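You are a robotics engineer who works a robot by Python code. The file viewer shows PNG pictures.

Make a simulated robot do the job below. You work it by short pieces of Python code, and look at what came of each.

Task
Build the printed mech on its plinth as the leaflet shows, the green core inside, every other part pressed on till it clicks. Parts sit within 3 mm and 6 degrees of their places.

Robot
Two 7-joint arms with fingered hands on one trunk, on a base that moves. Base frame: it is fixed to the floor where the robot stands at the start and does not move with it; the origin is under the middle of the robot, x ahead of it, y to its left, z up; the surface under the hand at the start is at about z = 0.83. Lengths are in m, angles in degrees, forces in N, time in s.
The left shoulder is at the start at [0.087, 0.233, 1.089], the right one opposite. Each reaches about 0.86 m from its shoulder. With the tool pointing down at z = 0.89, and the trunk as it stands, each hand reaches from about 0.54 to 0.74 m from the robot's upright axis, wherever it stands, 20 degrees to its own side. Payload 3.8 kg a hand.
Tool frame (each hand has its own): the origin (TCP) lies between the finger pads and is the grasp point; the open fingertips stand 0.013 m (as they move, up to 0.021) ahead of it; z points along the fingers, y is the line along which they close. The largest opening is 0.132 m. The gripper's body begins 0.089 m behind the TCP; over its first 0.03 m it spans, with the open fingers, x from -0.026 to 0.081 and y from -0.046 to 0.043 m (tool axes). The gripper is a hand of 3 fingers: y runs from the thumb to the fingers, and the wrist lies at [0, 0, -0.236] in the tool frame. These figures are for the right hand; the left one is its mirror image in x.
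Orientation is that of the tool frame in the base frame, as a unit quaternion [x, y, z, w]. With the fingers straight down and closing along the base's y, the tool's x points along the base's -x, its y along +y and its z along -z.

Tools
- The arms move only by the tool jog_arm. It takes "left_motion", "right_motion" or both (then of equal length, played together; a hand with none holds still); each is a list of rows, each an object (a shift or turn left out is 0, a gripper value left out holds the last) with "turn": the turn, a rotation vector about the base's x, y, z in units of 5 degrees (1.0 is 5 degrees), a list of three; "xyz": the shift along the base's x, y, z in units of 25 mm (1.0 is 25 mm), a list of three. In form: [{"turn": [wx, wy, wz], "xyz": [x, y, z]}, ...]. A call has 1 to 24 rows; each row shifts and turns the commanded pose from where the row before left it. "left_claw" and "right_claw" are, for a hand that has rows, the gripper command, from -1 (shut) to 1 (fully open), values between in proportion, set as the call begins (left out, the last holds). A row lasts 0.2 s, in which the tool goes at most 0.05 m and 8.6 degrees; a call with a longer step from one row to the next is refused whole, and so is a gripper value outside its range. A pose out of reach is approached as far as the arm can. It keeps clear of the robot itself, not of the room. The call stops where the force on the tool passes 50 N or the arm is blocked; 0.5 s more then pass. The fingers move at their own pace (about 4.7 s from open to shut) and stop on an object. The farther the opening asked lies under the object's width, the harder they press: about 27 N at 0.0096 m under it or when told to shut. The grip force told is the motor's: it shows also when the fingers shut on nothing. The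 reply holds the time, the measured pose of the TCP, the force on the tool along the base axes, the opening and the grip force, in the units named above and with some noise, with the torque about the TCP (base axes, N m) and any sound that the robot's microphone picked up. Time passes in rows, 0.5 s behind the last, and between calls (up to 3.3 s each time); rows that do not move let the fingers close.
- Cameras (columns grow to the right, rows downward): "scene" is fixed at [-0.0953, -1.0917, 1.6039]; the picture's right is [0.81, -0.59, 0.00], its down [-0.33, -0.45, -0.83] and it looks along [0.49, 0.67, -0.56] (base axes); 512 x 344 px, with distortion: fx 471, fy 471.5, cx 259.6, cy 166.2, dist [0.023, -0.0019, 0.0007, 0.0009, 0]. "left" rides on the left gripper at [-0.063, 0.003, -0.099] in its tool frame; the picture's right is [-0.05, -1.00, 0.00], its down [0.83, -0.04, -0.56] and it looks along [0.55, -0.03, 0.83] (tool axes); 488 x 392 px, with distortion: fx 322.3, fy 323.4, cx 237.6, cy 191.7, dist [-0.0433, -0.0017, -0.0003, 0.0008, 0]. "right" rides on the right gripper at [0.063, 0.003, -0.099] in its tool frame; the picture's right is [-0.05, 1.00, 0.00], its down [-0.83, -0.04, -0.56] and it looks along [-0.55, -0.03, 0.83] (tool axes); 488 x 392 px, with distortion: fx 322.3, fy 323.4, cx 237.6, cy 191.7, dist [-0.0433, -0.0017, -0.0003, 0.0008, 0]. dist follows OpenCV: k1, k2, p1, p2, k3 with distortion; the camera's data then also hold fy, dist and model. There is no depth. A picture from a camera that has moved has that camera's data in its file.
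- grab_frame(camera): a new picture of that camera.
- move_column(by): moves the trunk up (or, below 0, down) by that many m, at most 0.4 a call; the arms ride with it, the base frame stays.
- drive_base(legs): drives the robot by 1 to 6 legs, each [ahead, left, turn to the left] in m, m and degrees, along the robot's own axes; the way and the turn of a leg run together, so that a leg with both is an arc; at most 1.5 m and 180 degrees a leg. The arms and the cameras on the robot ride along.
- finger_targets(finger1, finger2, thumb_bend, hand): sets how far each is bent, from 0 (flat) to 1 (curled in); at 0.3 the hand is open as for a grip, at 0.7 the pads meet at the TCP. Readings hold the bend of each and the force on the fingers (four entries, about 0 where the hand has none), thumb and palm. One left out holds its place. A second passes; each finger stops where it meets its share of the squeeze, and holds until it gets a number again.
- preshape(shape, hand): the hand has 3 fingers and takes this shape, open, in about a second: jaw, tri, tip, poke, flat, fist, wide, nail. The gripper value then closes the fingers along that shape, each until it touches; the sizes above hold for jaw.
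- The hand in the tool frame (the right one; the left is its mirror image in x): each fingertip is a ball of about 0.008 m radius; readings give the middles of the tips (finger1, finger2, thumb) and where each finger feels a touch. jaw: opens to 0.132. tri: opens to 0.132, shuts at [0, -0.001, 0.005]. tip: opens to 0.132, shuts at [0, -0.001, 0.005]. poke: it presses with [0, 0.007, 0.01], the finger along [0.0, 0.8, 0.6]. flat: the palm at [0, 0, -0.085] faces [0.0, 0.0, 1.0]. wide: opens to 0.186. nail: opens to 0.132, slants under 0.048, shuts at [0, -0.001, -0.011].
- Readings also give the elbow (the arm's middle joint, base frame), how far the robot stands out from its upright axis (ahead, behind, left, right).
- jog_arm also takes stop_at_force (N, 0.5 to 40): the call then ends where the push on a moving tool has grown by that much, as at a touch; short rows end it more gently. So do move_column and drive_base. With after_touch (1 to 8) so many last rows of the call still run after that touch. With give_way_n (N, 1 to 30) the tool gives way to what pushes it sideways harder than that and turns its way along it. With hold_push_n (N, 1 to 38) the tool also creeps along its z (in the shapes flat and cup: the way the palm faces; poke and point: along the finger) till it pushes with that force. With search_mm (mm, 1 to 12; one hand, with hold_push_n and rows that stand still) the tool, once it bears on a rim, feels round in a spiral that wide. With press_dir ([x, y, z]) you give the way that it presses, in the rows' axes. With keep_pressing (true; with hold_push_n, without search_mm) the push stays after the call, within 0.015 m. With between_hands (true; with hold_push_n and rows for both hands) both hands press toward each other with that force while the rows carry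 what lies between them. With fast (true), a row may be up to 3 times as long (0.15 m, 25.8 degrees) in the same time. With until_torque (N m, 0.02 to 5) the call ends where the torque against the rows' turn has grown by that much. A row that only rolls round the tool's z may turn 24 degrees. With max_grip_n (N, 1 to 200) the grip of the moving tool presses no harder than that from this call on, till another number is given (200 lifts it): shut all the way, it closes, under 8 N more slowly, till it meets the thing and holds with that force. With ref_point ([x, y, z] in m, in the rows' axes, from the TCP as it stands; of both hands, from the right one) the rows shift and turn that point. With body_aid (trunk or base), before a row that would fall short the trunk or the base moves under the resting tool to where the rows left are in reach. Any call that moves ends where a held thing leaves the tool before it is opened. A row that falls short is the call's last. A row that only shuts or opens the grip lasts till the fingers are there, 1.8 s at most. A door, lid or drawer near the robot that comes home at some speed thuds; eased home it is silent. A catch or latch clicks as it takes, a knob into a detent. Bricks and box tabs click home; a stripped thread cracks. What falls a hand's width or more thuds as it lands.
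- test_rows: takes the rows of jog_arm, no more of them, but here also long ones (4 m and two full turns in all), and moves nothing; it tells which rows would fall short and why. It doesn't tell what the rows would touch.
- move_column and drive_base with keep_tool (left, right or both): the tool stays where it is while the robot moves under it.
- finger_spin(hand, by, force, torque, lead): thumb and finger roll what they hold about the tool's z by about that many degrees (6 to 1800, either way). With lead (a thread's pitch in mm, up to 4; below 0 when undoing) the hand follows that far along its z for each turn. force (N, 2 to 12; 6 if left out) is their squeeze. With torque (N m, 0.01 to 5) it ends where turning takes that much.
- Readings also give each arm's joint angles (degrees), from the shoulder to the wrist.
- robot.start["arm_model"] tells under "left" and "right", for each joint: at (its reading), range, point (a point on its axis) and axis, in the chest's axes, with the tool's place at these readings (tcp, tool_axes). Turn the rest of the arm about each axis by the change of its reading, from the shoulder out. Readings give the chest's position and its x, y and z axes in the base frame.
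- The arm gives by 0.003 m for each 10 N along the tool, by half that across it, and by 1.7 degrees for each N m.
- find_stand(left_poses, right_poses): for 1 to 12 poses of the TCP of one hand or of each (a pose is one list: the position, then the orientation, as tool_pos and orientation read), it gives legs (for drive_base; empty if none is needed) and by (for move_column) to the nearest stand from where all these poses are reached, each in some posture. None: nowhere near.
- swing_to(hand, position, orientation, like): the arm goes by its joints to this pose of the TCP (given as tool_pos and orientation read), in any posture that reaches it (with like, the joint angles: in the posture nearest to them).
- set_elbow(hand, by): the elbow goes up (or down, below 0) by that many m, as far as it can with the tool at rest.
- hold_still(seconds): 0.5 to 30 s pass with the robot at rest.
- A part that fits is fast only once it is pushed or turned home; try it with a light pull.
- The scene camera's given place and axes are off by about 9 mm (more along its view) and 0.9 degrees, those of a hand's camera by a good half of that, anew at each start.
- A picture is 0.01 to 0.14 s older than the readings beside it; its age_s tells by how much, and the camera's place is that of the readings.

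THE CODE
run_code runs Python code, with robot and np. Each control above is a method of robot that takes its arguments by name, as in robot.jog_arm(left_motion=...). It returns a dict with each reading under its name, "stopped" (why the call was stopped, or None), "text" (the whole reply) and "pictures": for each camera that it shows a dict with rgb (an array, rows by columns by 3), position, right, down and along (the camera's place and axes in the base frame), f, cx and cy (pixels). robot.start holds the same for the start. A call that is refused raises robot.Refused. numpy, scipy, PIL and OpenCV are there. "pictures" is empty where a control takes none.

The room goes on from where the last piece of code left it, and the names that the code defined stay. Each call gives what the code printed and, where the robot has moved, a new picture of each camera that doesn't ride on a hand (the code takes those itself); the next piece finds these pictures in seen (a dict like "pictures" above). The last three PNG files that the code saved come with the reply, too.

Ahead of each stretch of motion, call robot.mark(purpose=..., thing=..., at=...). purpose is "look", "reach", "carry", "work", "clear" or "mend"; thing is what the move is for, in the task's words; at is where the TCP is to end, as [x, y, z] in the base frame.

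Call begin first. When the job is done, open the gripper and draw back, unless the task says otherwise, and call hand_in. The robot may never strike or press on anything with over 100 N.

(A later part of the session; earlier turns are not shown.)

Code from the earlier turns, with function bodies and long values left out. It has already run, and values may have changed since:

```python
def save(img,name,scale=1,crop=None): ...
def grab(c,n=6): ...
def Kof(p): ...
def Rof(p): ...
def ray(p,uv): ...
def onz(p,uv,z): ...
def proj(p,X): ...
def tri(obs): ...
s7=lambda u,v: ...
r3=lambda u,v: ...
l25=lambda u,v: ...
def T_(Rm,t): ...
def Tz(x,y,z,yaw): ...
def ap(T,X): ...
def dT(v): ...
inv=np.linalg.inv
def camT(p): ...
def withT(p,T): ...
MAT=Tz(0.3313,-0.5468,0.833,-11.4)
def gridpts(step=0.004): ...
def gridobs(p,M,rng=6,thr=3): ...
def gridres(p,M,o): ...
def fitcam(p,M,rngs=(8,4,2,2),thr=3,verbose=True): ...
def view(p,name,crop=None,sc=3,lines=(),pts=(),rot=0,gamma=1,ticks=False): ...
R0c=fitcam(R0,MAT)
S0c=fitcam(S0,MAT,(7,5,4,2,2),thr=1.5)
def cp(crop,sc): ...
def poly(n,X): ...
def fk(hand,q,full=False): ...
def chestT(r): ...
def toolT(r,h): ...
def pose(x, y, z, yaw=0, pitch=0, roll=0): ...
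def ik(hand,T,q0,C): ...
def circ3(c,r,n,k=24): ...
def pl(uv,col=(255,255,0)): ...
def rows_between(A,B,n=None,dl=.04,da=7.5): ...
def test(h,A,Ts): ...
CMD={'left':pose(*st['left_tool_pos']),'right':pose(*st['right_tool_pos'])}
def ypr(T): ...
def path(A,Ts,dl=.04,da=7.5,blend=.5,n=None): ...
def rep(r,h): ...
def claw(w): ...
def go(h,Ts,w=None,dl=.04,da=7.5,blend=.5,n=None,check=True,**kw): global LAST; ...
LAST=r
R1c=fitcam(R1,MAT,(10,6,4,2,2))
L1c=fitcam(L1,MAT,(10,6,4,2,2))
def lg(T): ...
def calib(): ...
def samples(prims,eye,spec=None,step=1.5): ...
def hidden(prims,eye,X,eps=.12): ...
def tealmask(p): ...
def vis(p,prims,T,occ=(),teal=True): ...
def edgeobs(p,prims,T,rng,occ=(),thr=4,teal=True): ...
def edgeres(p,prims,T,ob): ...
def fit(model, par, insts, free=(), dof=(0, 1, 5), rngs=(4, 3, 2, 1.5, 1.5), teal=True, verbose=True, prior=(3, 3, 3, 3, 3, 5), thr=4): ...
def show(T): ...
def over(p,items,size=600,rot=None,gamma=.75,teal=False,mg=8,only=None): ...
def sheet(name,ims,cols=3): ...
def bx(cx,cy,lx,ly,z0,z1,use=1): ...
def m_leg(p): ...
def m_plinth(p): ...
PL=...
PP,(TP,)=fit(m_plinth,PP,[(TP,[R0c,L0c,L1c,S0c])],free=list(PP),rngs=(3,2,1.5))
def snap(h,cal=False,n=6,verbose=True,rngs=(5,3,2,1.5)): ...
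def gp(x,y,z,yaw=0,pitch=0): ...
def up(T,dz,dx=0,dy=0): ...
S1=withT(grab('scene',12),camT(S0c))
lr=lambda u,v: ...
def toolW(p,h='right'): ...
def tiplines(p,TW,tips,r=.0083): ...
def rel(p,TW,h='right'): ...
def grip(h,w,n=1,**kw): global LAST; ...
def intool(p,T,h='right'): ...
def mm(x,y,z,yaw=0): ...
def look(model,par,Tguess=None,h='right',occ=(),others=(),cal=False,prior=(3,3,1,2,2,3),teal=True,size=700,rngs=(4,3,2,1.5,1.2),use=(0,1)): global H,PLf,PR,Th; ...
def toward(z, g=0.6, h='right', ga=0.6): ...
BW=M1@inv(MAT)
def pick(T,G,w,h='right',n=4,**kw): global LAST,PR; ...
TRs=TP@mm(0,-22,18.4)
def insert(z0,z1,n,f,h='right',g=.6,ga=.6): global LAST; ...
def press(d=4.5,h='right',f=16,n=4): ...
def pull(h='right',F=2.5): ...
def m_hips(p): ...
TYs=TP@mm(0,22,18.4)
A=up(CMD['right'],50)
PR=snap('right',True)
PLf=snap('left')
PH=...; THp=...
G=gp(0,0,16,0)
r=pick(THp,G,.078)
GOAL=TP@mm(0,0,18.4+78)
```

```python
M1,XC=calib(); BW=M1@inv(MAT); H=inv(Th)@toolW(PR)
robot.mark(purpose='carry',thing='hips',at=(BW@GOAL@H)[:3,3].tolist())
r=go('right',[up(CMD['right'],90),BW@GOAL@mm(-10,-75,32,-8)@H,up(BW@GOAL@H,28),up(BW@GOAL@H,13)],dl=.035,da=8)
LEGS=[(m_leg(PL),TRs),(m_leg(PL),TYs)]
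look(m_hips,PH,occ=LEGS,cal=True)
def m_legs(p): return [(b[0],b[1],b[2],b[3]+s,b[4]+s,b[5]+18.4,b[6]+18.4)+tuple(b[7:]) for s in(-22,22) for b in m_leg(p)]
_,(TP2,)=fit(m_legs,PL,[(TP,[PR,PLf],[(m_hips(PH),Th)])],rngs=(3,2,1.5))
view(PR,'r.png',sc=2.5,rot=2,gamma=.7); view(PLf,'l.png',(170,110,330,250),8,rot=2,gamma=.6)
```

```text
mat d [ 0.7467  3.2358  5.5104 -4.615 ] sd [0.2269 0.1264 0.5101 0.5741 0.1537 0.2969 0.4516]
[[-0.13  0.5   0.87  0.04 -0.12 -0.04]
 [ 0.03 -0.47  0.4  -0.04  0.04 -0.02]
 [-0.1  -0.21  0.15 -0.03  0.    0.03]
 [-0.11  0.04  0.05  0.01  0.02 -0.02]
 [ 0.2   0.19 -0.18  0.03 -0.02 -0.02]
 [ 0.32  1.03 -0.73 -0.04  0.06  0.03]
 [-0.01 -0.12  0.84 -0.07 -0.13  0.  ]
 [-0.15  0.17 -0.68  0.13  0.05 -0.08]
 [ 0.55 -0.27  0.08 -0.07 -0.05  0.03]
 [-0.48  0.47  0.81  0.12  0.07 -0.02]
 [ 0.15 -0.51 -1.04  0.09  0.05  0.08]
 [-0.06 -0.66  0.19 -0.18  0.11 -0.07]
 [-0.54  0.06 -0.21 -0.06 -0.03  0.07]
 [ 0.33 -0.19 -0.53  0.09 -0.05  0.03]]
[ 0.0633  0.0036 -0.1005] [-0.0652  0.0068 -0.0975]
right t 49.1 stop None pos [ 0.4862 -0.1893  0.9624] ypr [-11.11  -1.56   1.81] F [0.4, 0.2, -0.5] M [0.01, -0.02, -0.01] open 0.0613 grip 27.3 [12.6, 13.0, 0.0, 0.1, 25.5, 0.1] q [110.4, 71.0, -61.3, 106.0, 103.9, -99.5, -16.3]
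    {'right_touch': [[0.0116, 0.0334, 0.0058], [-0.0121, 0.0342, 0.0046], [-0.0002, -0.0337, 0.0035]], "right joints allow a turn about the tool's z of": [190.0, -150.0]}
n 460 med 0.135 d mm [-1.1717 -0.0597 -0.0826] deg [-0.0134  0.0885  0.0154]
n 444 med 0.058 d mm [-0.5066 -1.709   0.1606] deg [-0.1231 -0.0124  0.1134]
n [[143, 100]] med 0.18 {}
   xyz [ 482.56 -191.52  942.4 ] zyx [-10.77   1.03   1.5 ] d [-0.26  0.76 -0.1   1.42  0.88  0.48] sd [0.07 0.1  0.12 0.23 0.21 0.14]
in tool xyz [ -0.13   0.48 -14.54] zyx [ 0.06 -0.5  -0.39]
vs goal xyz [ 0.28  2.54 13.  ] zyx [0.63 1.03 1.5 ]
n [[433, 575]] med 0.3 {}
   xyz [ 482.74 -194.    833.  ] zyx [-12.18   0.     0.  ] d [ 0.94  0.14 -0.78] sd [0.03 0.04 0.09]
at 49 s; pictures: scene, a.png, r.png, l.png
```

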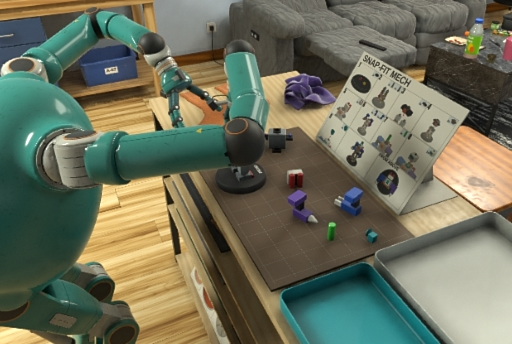

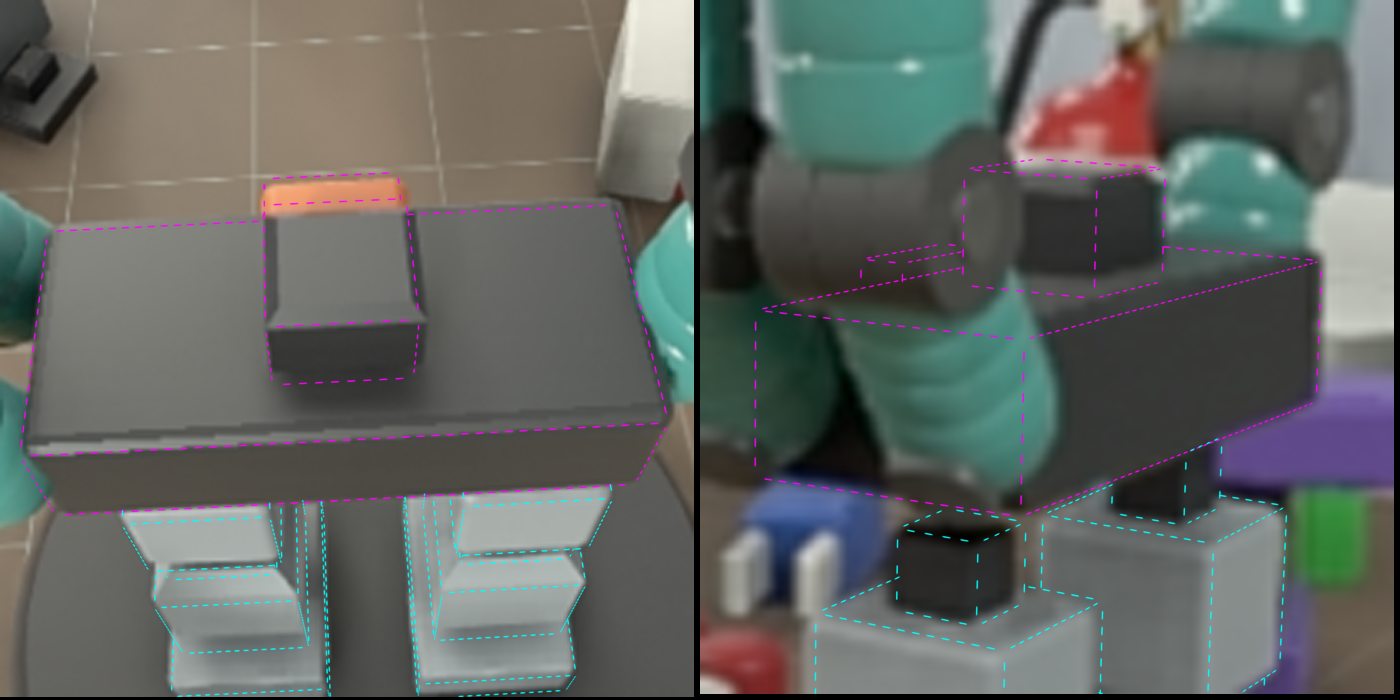

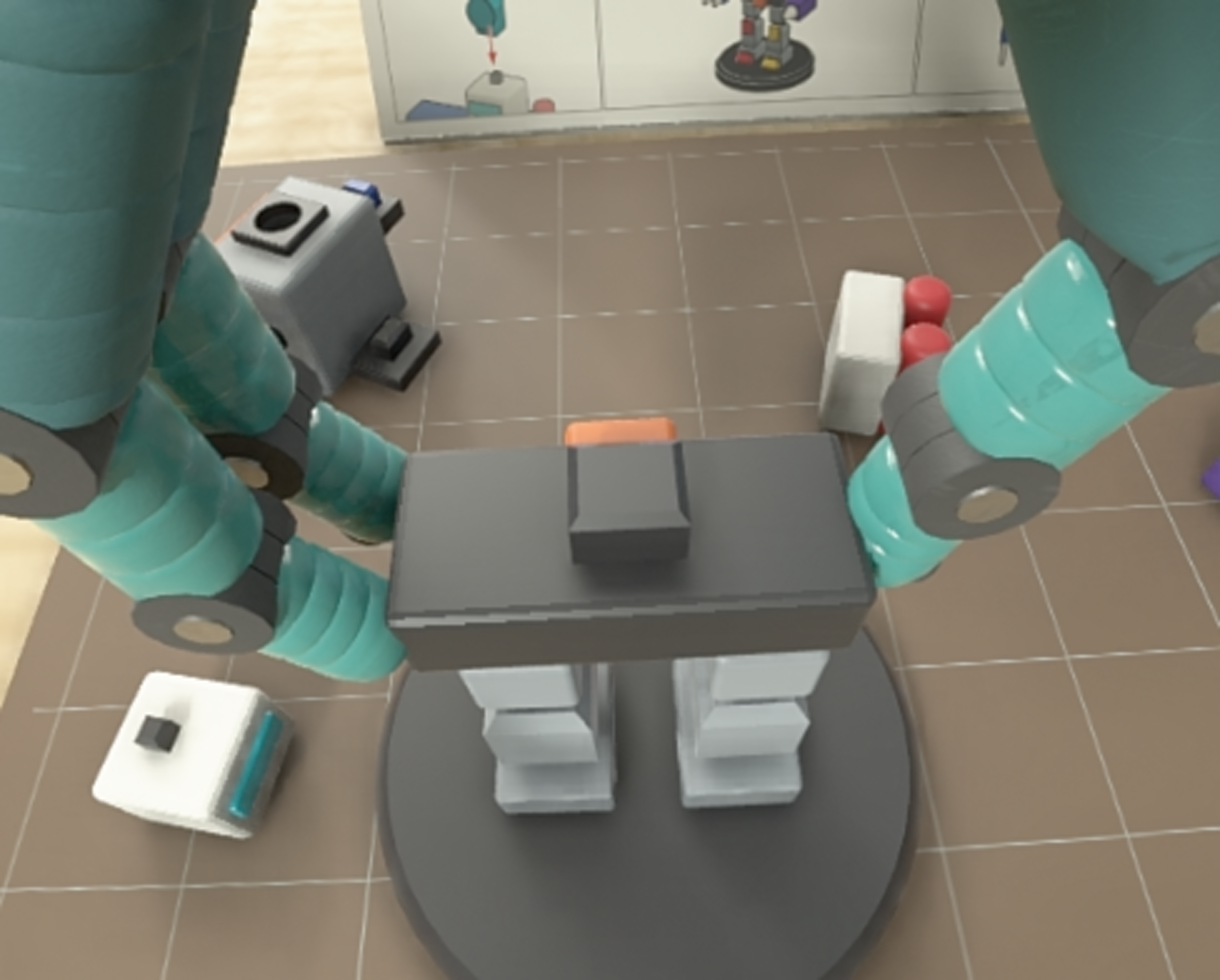

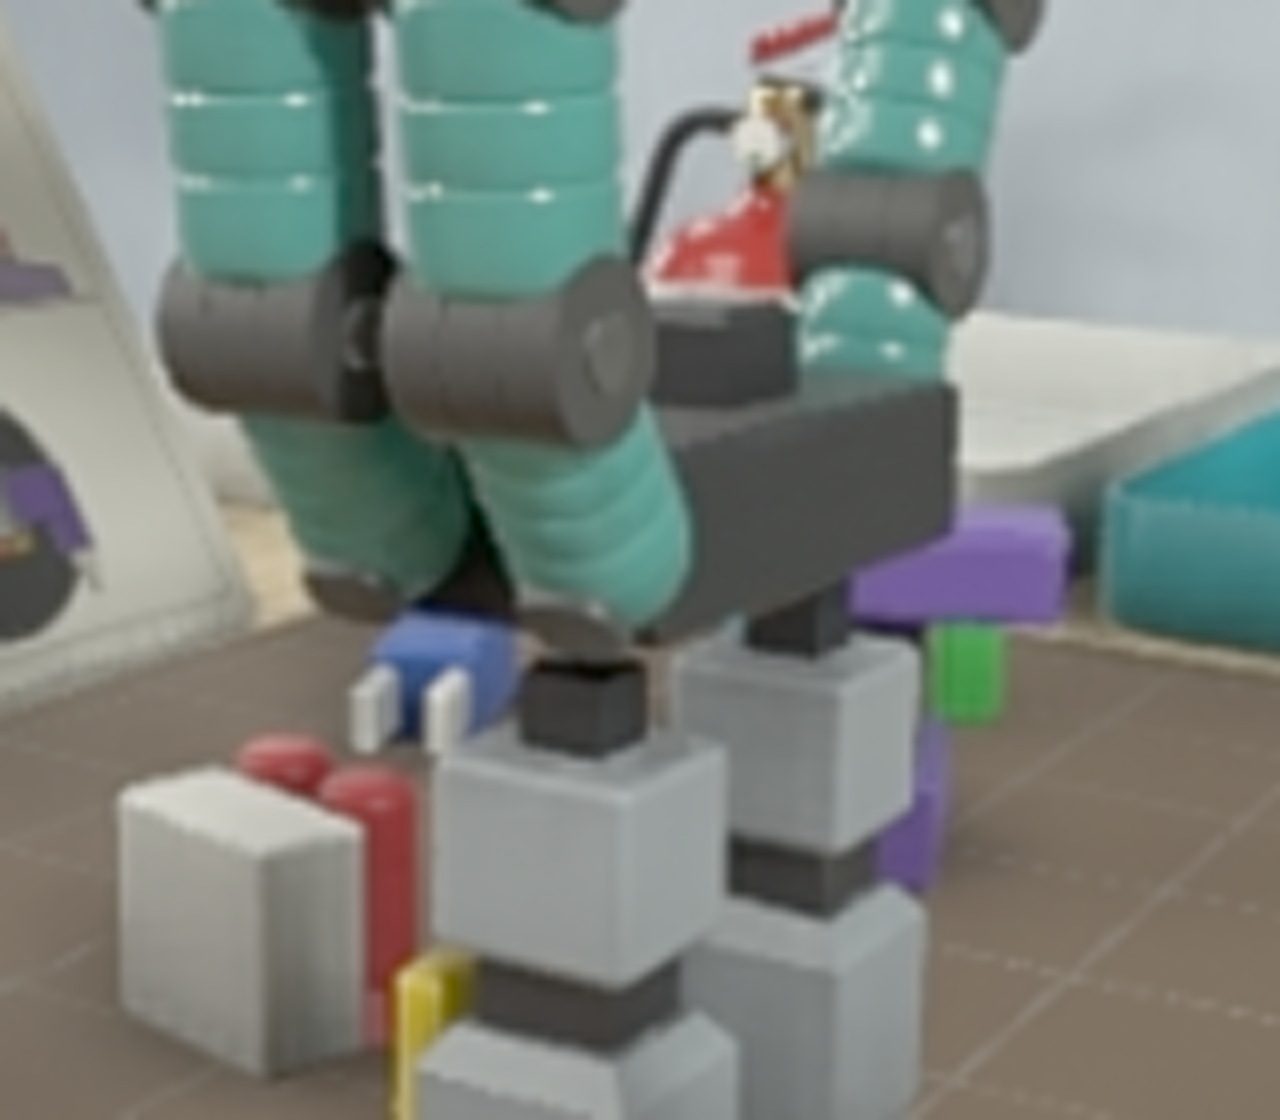

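```python
def setTP(T):
    global TP,TRs,TYs,LEGS
    TP=T; TRs=TP@mm(0,-22,18.4); TYs=TP@mm(0,22,18.4); LEGS=[(m_leg(PL),TRs),(m_leg(PL),TYs)]
_,(TP2,)=fit(m_legs,PL,[(TP2,[PR,PLf],[(m_hips(PH),Th)])],rngs=(2,1.5,1.2))
setTP(TP2); GOAL=TP@mm(0,0,96.4)
PH.update(px=15.8,py=15.8,p1=27,b1=16.5)
_,(Th,)=fit(m_hips,PH,[(Th,[PR,PLf],LEGS)],dof=range(6),rngs=(2,1.5,1.2)); H=inv(Th)@toolW(PR); print(show(inv(GOAL)@Th))
r=go('right',[toward(10.5,.8,ga=.8)],n=2)
look(m_hips,PH,occ=LEGS,rngs=(2,1.5,1.2))
```

```text
n [[419, 564]] med 0.29 {}
   xyz [ 482.72 -193.99  833.  ] zyx [-12.16   0.     0.  ] d [-0.01  0.    0.02] sd [0.04 0.04 0.09]
n [[150, 95]] med 0.18 {}
   xyz [ 482.54 -191.7   942.24] zyx [-10.51   1.34   1.96] d [ 0.02 -0.19 -0.15  0.45  0.31  0.25] sd [0.07 0.11 0.1  0.24 0.2  0.14]
xyz [-0.66  2.2  12.84] zyx [1.64 1.34 1.96]
right t 49.9 stop None pos [ 0.4855 -0.1919  0.9593] ypr [-12.4   -0.27   0.32] F [0.6, 1.0, -0.4] M [0.02, -0.03, -0.01] open 0.0613 grip 26.7 [12.7, 12.9, 0.0, 0.0, 25.7, 0.0] q [110.6, 70.9, -62.0, 107.2, 102.4, -99.9, -14.0]
    {'right_touch': [[0.0122, 0.0342, 0.0044], [-0.0119, 0.0346, 0.0053], [-0.0009, -0.034, 0.0039]], "right joints allow a turn about the tool's z of": [190.0, -160.0]}
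n 447 med 0.143 d mm [-0.7502 -0.8142  0.4182] deg [ 0.0331  0.016  -0.0618]
n 435 med 0.056 d mm [-0.5506 -1.6784  0.1332] deg [-0.1142  0.0002  0.0896]
n [[148, 83]] med 0.16 {}
   xyz [ 481.63 -194.4   938.42] zyx [-11.78   0.2    0.28] d [-0.1  -0.04  0.16 -0.08  0.09 -0.01] sd [0.08 0.11 0.11 0.25 0.2  0.14]
in tool xyz [ -0.21   0.25 -14.53] zyx [ 0.29 -0.1  -0.02]
vs goal xyz [-0.99 -0.63  9.02] zyx [0.37 0.2  0.28]
at 50 s; pictures: scene, a.png
```

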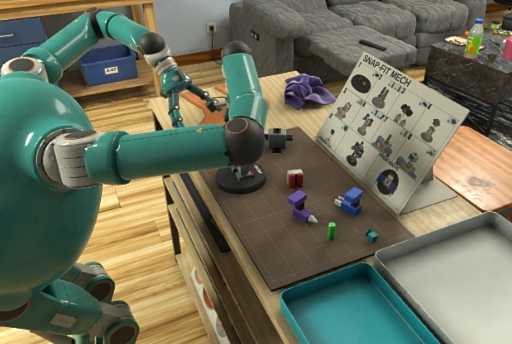

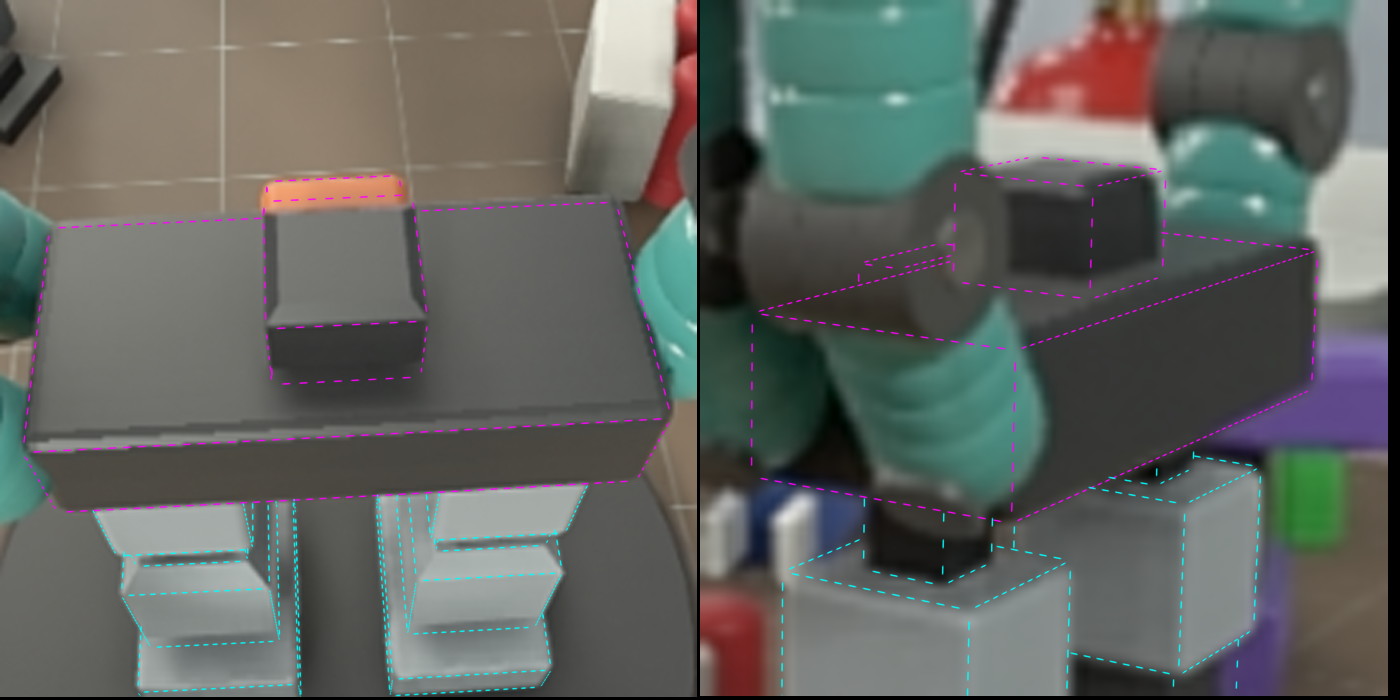

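```python
robot.mark(purpose='work',thing='hips: press onto the legs',at=(BW@GOAL@H)[:3,3].tolist())
r=insert(8.5,-1,5,7)
look(m_hips,PH,occ=LEGS,rngs=(2,1.5,1.2))
```

```text
right t 51.6 stop None pos [ 0.4858 -0.1937  0.9504] ypr [-12.74  -0.38   0.3 ] F [1.2, 2.9, 3.5] M [0.03, 0.0, 0.04] open 0.0612 grip 26.9 [13.5, 14.1, 0.0, 0.0, 25.3, 0.0] q [109.5, 70.9, -62.2, 107.5, 101.6, -99.0, -13.8]
    {'right_touch': [[0.0119, 0.0338, 0.0047], [-0.0122, 0.0341, 0.0048], [-0.0004, -0.0338, 0.0043]], "right joints allow a turn about the tool's z of": [190.0, -160.0]}
n 453 med 0.118 d mm [ 0.9589 -0.4372 -0.1539] deg [-0.064   0.0924  0.0768]
n 439 med 0.056 d mm [-0.2285 -0.0828  1.1325] deg [-0.1533 -0.0052  0.1082]
n [[151, 86]] med 0.18 {}
   xyz [ 482.58 -194.02  930.81] zyx [-11.98   0.18   0.82] d [-0.1   0.38  0.49  0.42 -0.03  0.21] sd [0.08 0.11 0.12 0.26 0.2  0.14]
in tool xyz [ -0.31   0.63 -14.05] zyx [ 0.51 -0.12  0.4 ]
vs goal xyz [-0.14 -0.06  1.41] zyx [0.17 0.18 0.82]
at 52 s; pictures: scene, a.png
```

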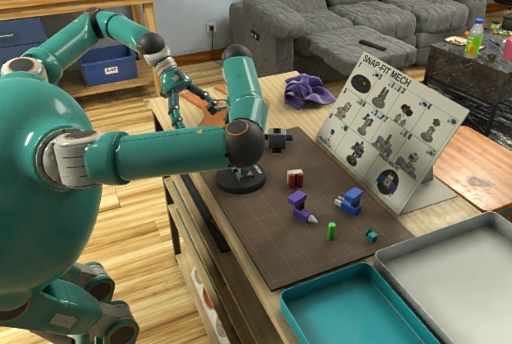

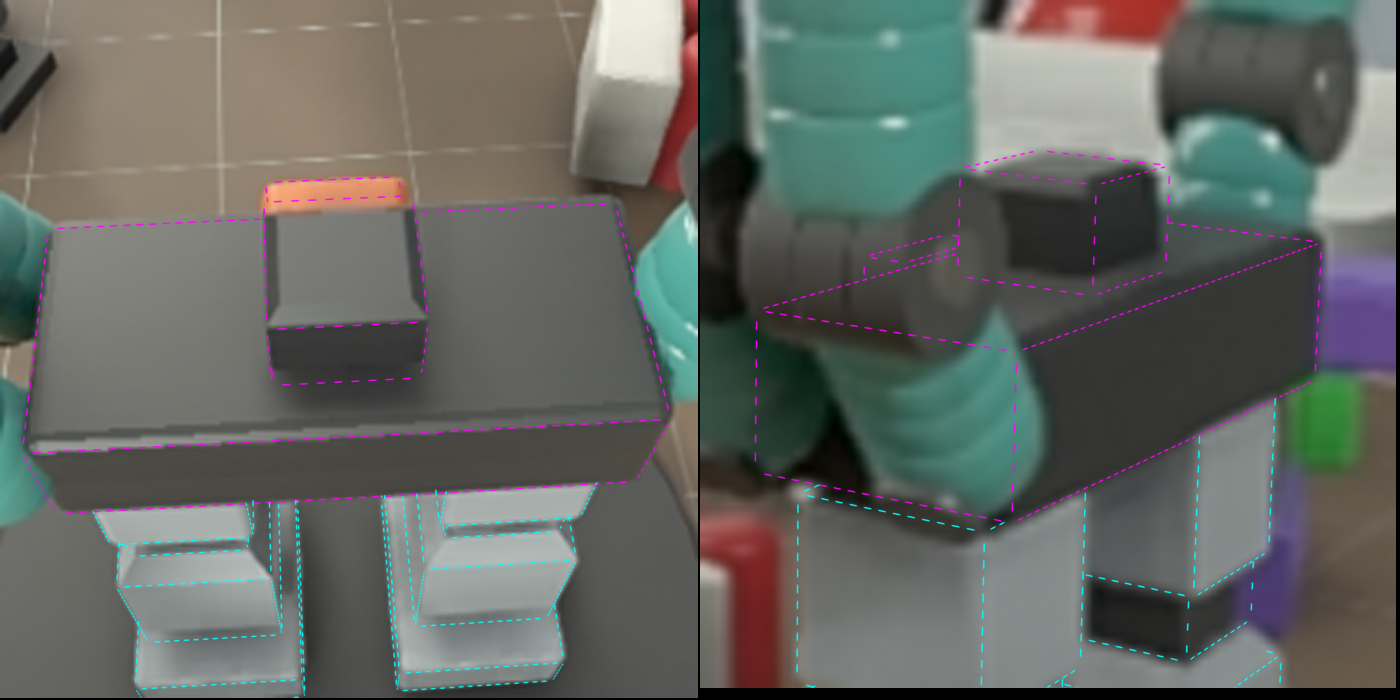

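```python
def ease(h='right',k=.25):
    F=np.array(LAST[h+'_wrist_force']); return np.where(abs(F[:2])>1,F[:2]*k,0)
def press(d=4.5,h='right',f=16,n=4): return go(h,[up(CMD[h],-d,*ease(h))],n=n,stop_at_force=f)
def pull(h='right',F=3.8):
    fz=LAST[h+'_wrist_force'][2]
    return go(h,[up(CMD[h],(fz+F)*.54)],n=3)
r=press(8,f=22,n=6)
look(m_hips,PH,occ=LEGS,rngs=(2,1.5,1.2))
```

```text
right t 53.2 stop None pos [ 0.4853 -0.1918  0.9488] ypr [-12.74  -0.04   0.34] F [-2.2, -0.4, 15.6] M [0.03, 0.04, 0.0] open 0.0608 grip 26.8 [13.9, 13.8, 0.0, 0.1, 28.0, 0.0] q [109.2, 70.8, -62.1, 107.7, 101.1, -98.8, -13.7]
    {'right_touch': [[0.0125, 0.0343, 0.0045], [-0.0125, 0.0337, 0.0051], [-0.0001, -0.0335, 0.0037]], "right joints allow a turn about the tool's z of": [190.0, -160.0], 'heard': 'snap'}
n 449 med 0.133 d mm [-0.2374  0.3558  0.5797] deg [0.0011 0.1015 0.1038]
n 428 med 0.053 d mm [ 0.2197 -1.0015  0.8195] deg [-0.1541  0.002   0.1248]
n [[150, 93]] med 0.15 {}
   xyz [ 482.62 -193.75  929.59] zyx [-12.26   0.27   0.17] d [-0.07 -0.26  0.63 -0.72  0.37 -0.26] sd [0.07 0.12 0.11 0.27 0.19 0.16]
in tool xyz [ -0.38   0.37 -13.42] zyx [ 0.25  0.24 -0.32]
vs goal xyz [-0.15  0.21  0.19] zyx [-0.1   0.27  0.17]
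at 53 s; pictures: scene, a.png
```

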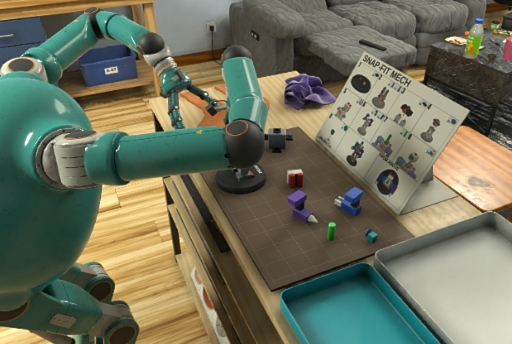

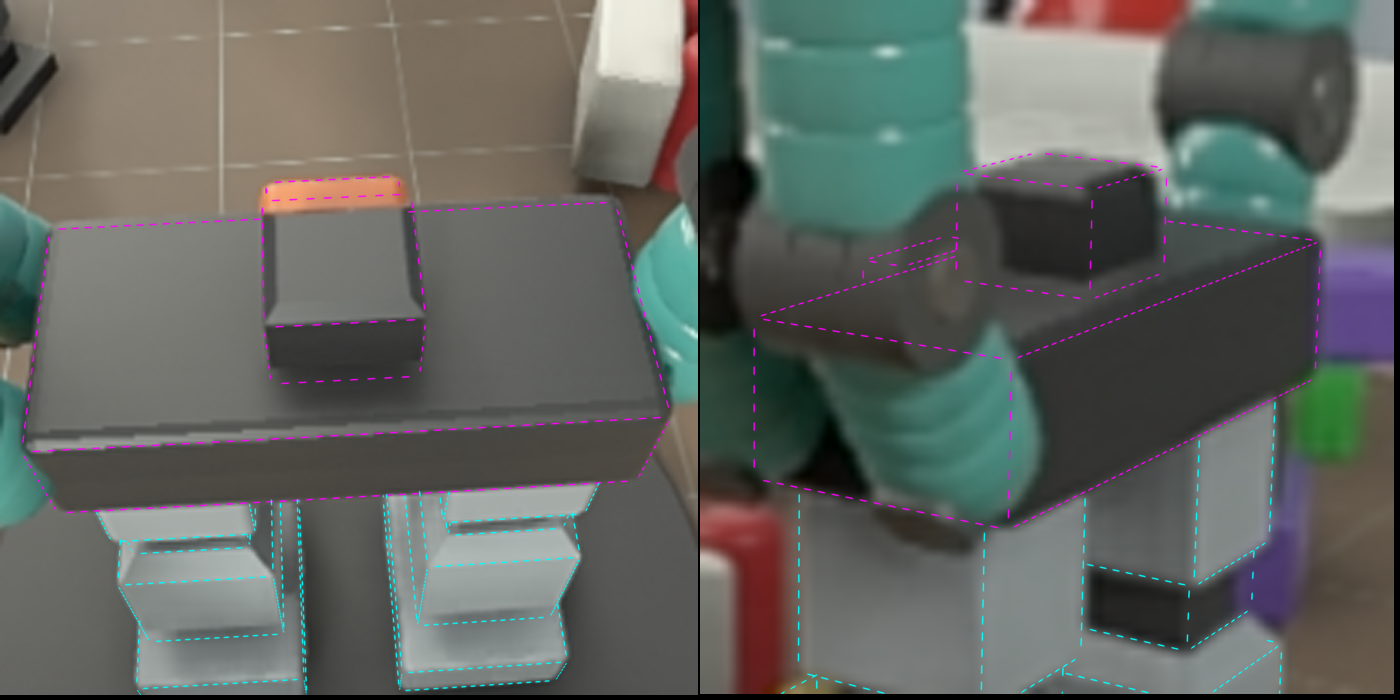

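```python
r=pull(F=3)
look(m_hips,PH,occ=LEGS,rngs=(2,1.5,1.2))
RT=PR
def m_torso(p): return [bx(0,0,p['x'],p['y'],0,p['z']),bx(p['nc'],0,p['n'],p['n'],p['n0'],p['n1']),('c',2,p['nc'],0,p['hr'],p['n1'],p['n1']+.01),
  ('b',-p['sx']/2,p['sx']/2,p['y']/2,p['sy'],p['s0'],p['s1']),('b',-p['sx']/2,p['sx']/2,-p['sy'],-p['y']/2,p['s0'],p['s1']),
  bx(0,p['d'],p['lx'],p['ly'],p['s1'],p['q1']),bx(0,-p['d'],p['rx'],p['ry'],p['s1'],p['q1']),
  ('b',-p['kx'],-p['x']/2,-p['ky']/2,p['ky']/2,p['k0'],p['k1']),bx(-p['bc'],0,p['bx'],p['by'],p['k1'],p['b1']),
  ('b',p['x']/2,p['cx'],-p['cy']/2,p['cy']/2,p['c0'],p['c1'])]
PT=dict(x=36,y=52,z=52,nc=0,n=22,n0=53,n1=58,hr=7.7,sx=20,sy=47,s0=30,s1=36,d=38,lx=8,ly=12,rx=12,ry=8,q1=44,kx=39,ky=26,k0=0,k1=6,bc=29,bx=7,by=12,b1=14,cx=21,cy=34,c0=18,c1=44)
TT=Tz(.669,-.117,.833,53)
view(RT,'b.png',(300,220,420,330),9,rot=2,gamma=.65)
sheet('a.png',[over(p,[(m_torso(PT),TT)],520,gamma=.6) for p in(RT,PLf,S1,R1c,R0c)])
```

```text
right t 54.0 stop None pos [ 0.4859 -0.1909  0.9503] ypr [-12.86  -0.27   0.32] F [0.1, 0.5, -3.2] M [0.1, -0.01, 0.03] open 0.0612 grip 27.4 [14.0, 13.9, 0.0, 0.0, 26.7, 0.0] q [109.5, 70.6, -62.0, 107.5, 101.5, -99.3, -13.5]
    {'right_touch': [[0.0127, 0.0344, 0.0051], [-0.0122, 0.0346, 0.0043], [-0.0002, -0.0333, 0.0043]], "right joints allow a turn about the tool's z of": [190.0, -160.0]}
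n 456 med 0.12 d mm [-1.0325  0.0222  0.5325] deg [ 0.0727 -0.0637 -0.1426]
n 456 med 0.057 d mm [-0.1167 -2.0479  1.5316] deg [-0.1133 -0.0133  0.0896]
n [[151, 94]] med 0.17 {}
   xyz [ 482.52 -193.74  929.82] zyx [-12.11   0.25   0.64] d [ 0.08  0.18 -1.04  0.77 -0.34  0.15] sd [0.08 0.13 0.12 0.3  0.2  0.16]
in tool xyz [ -0.3    0.54 -14.46] zyx [ 0.4  -0.1   0.45]
vs goal xyz [-0.26  0.2   0.42] zyx [0.05 0.25 0.64]
at 54 s; pictures: scene, b.png, a.png
```

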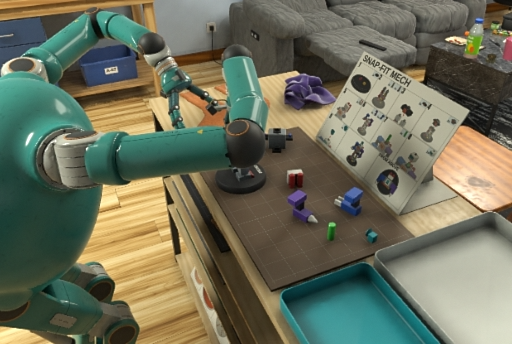

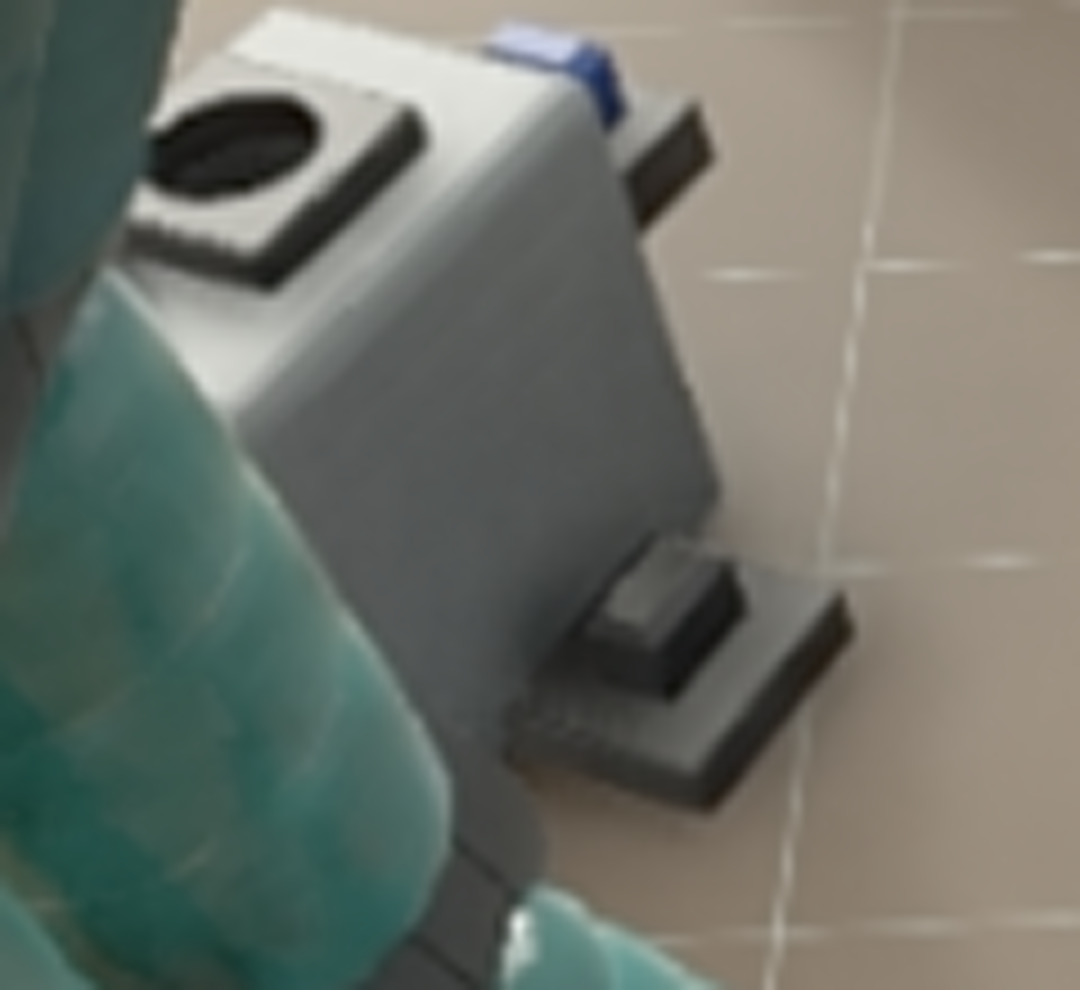

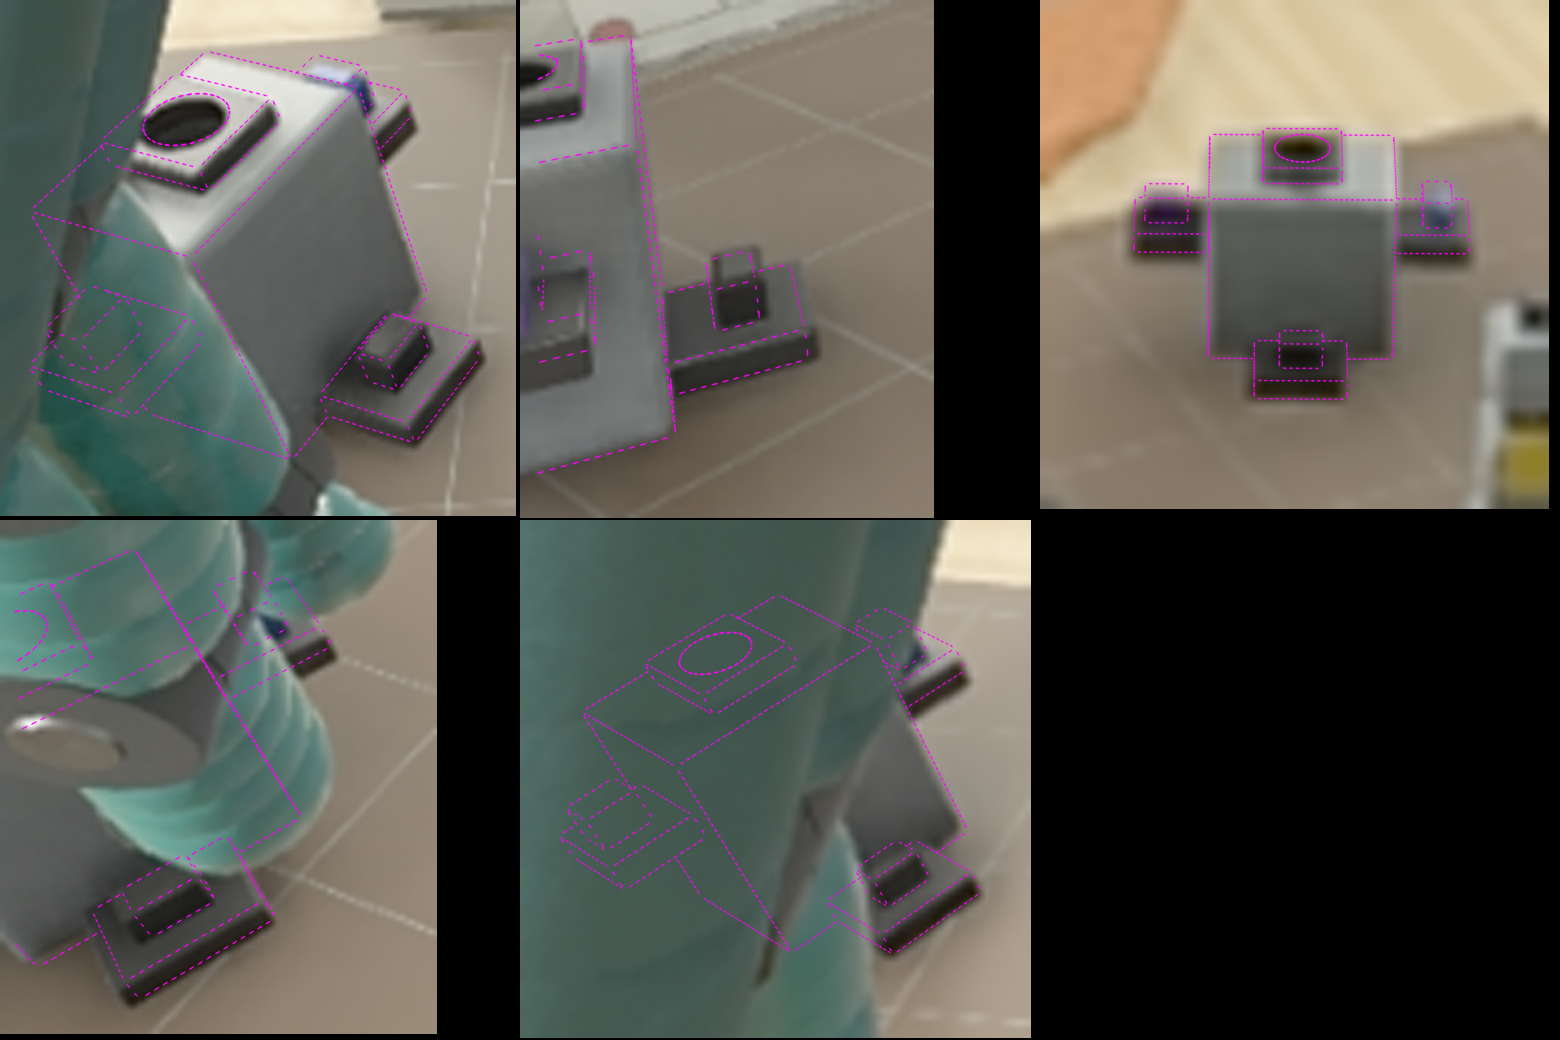

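```python
PT.update(s0=27,s1=33,q1=41,z=51,n0=52,n1=57,kx=40)
PT,(TT,)=fit(m_torso,PT,[(TT,[RT,PLf,S1,R1c,R0c])],free=[k for k in PT if k not in('nc','cx','cy','c0','c1','x')],rngs=(3,2,1.5,1.2))
robot.mark(purpose='clear',thing='hips',at=up(CMD['right'],35)[:3,3].tolist())
r=grip('right',.08)
G=gp(1.5,0,40,-90)
robot.mark(purpose='reach',thing='torso',at=(BW@TT@G)[:3,3].tolist())
r=go('right',[up(CMD['right'],44),pose(.58,-.15,.985,-25),up(BW@TT@G,62),up(BW@TT@G,40)],w=.066,dl=.03)
PR=snap('right',True); PLf=snap('left'); RT2=PR
PT,(TT,)=fit(m_torso,PT,[(TT,[PR,RT,PLf,S1,R1c,R0c])],free=[k for k in PT if k not in('nc',)],rngs=(3,2,1.5,1.2))
print('in tool',show(intool(PR,TT)))
sheet('a.png',[over(p,[(m_torso(PT),TT)],750,gamma=.6) for p in(PR,RT)])
_,(TP2,)=fit(m_legs,PL,[(TP,[PLf],[(m_hips(PH),GOAL)])],rngs=(2,1.5,1.2))
_,(T2,)=fit(m_hips,PH,[(GOAL,[PLf],LEGS)],dof=(2,3,4),rngs=(2,1.5,1.2))
view(PLf,'l.png',(195,130,295,215),12,rot=2,gamma=.55)
```

```text
n [[348, 308, 586, 126, 140]] med 0.13 {'y': 51.4, 'z': 51.6, 'n': 22.6, 'n0': 52.8, 'n1': 57.6, 'hr': 7.8, 'sx': 19.7, 'sy': 47.9, 's0': 26.4, 's1': 33.6, 'd': 37.6, 'lx': 0.6, 'ly': 19.0, 'rx': 10.3, 'ry': 10.7, 'q1': 41.8, 'kx': 40.8, 'ky': 27.1, 'k0': 0.3, 'k1': 6.8, 'bc': 30.1, 'bx': 7.9, 'by': 13.8, 'b1': 14.3}
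   xyz [ 668.32 -116.4   833.  ] zyx [52.4  0.   0. ] d [ 0.07  0.9  -0.6 ] sd [0.08 0.09 0.13]
right t 55.2 stop None pos [ 0.4861 -0.1915  0.9522] ypr [-12.86  -0.14   0.21] F [0.3, 0.3, -0.4] M [-0.01, 0.02, -0.03] open 0.0798 grip 0.0 [0.0, 0.0, 0.1, 0.0, 0.0, 0.0] q [109.7, 70.6, -62.0, 107.4, 101.5, -99.5, -13.5]
    {'left_mean force': [0.15, 0.12, -0.21], 'right_mean force': [-0.09, 0.2, -1.81], "right joints allow a turn about the tool's z of": [190.0, -160.0]}
[[0.0123, 0.0469, 0.006], [-0.0123, 0.0491, 0.0051], [0.0002, -0.0487, 0.0032]]
right t 57.8 stop None pos [ 0.6722 -0.1141  0.9201] ypr [-37.92  -0.22   0.29] F [0.3, -0.7, 0.1] M [-0.02, 0.01, 0.0] open 0.0655 grip 0.0 [0.0, 0.0, 0.0, 0.1, 0.0, 0.0] q [118.8, 34.2, -69.8, 41.3, 89.5, -97.7, -18.8]
    {"right joints allow a turn about the tool's z of": [190.0, -150.0]}
n 247 med 0.067 d mm [ 0.7065 -0.4441 -0.5768] deg [ 0.0227 -0.061  -0.0168]
n 447 med 0.058 d mm [-0.2015 -1.9188  1.5205] deg [-0.0823 -0.0002  0.1153]
n [[517, 366, 295, 588, 126, 142]] med 0.15 {'x': 37.3, 'y': 51.2, 'z': 52.2, 'n': 23.6, 'n0': 52.7, 'n1': 57.2, 'hr': 8.2, 'sx': 21.8, 'sy': 47.3, 's0': 26.7, 's1': 34.1, 'd': 38.0, 'lx': 4.3, 'ly': 18.4, 'rx': 12.1, 'ry': 9.7, 'q1': 41.4, 'kx': 41.7, 'ky': 27.3, 'k0': 0.4, 'k1': 6.8, 'bc': 31.0, 'bx': 8.0, 'by': 13.8, 'b1': 14.4, 'cx': 19.7, 'cy': 44.7, 'c0': 18.0, 'c1': 43.7}
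   xyz [ 669.03 -115.95  833.  ] zyx [51.99  0.    0.  ] d [ 0.79 -0.28 -0.41] sd [0.02 0.04 0.06]
in tool xyz [  1.43  -1.13 -81.79] zyx [89.67  0.23 -0.25]
n [[439]] med 0.27 {}
   xyz [ 482.78 -194.41  833.  ] zyx [-12.18   0.     0.  ] d [ 0.14 -0.39 -0.02] sd [0.09 0.15 0.17]
n [[163]] med 0.24 {}
   xyz [ 482.72 -193.99  929.79] zyx [-12.16  -0.14  -0.16] d [ 0.39 -0.16 -0.14] sd [0.11 0.25 0.44]
at 58 s; pictures: scene, a.png, l.png
```

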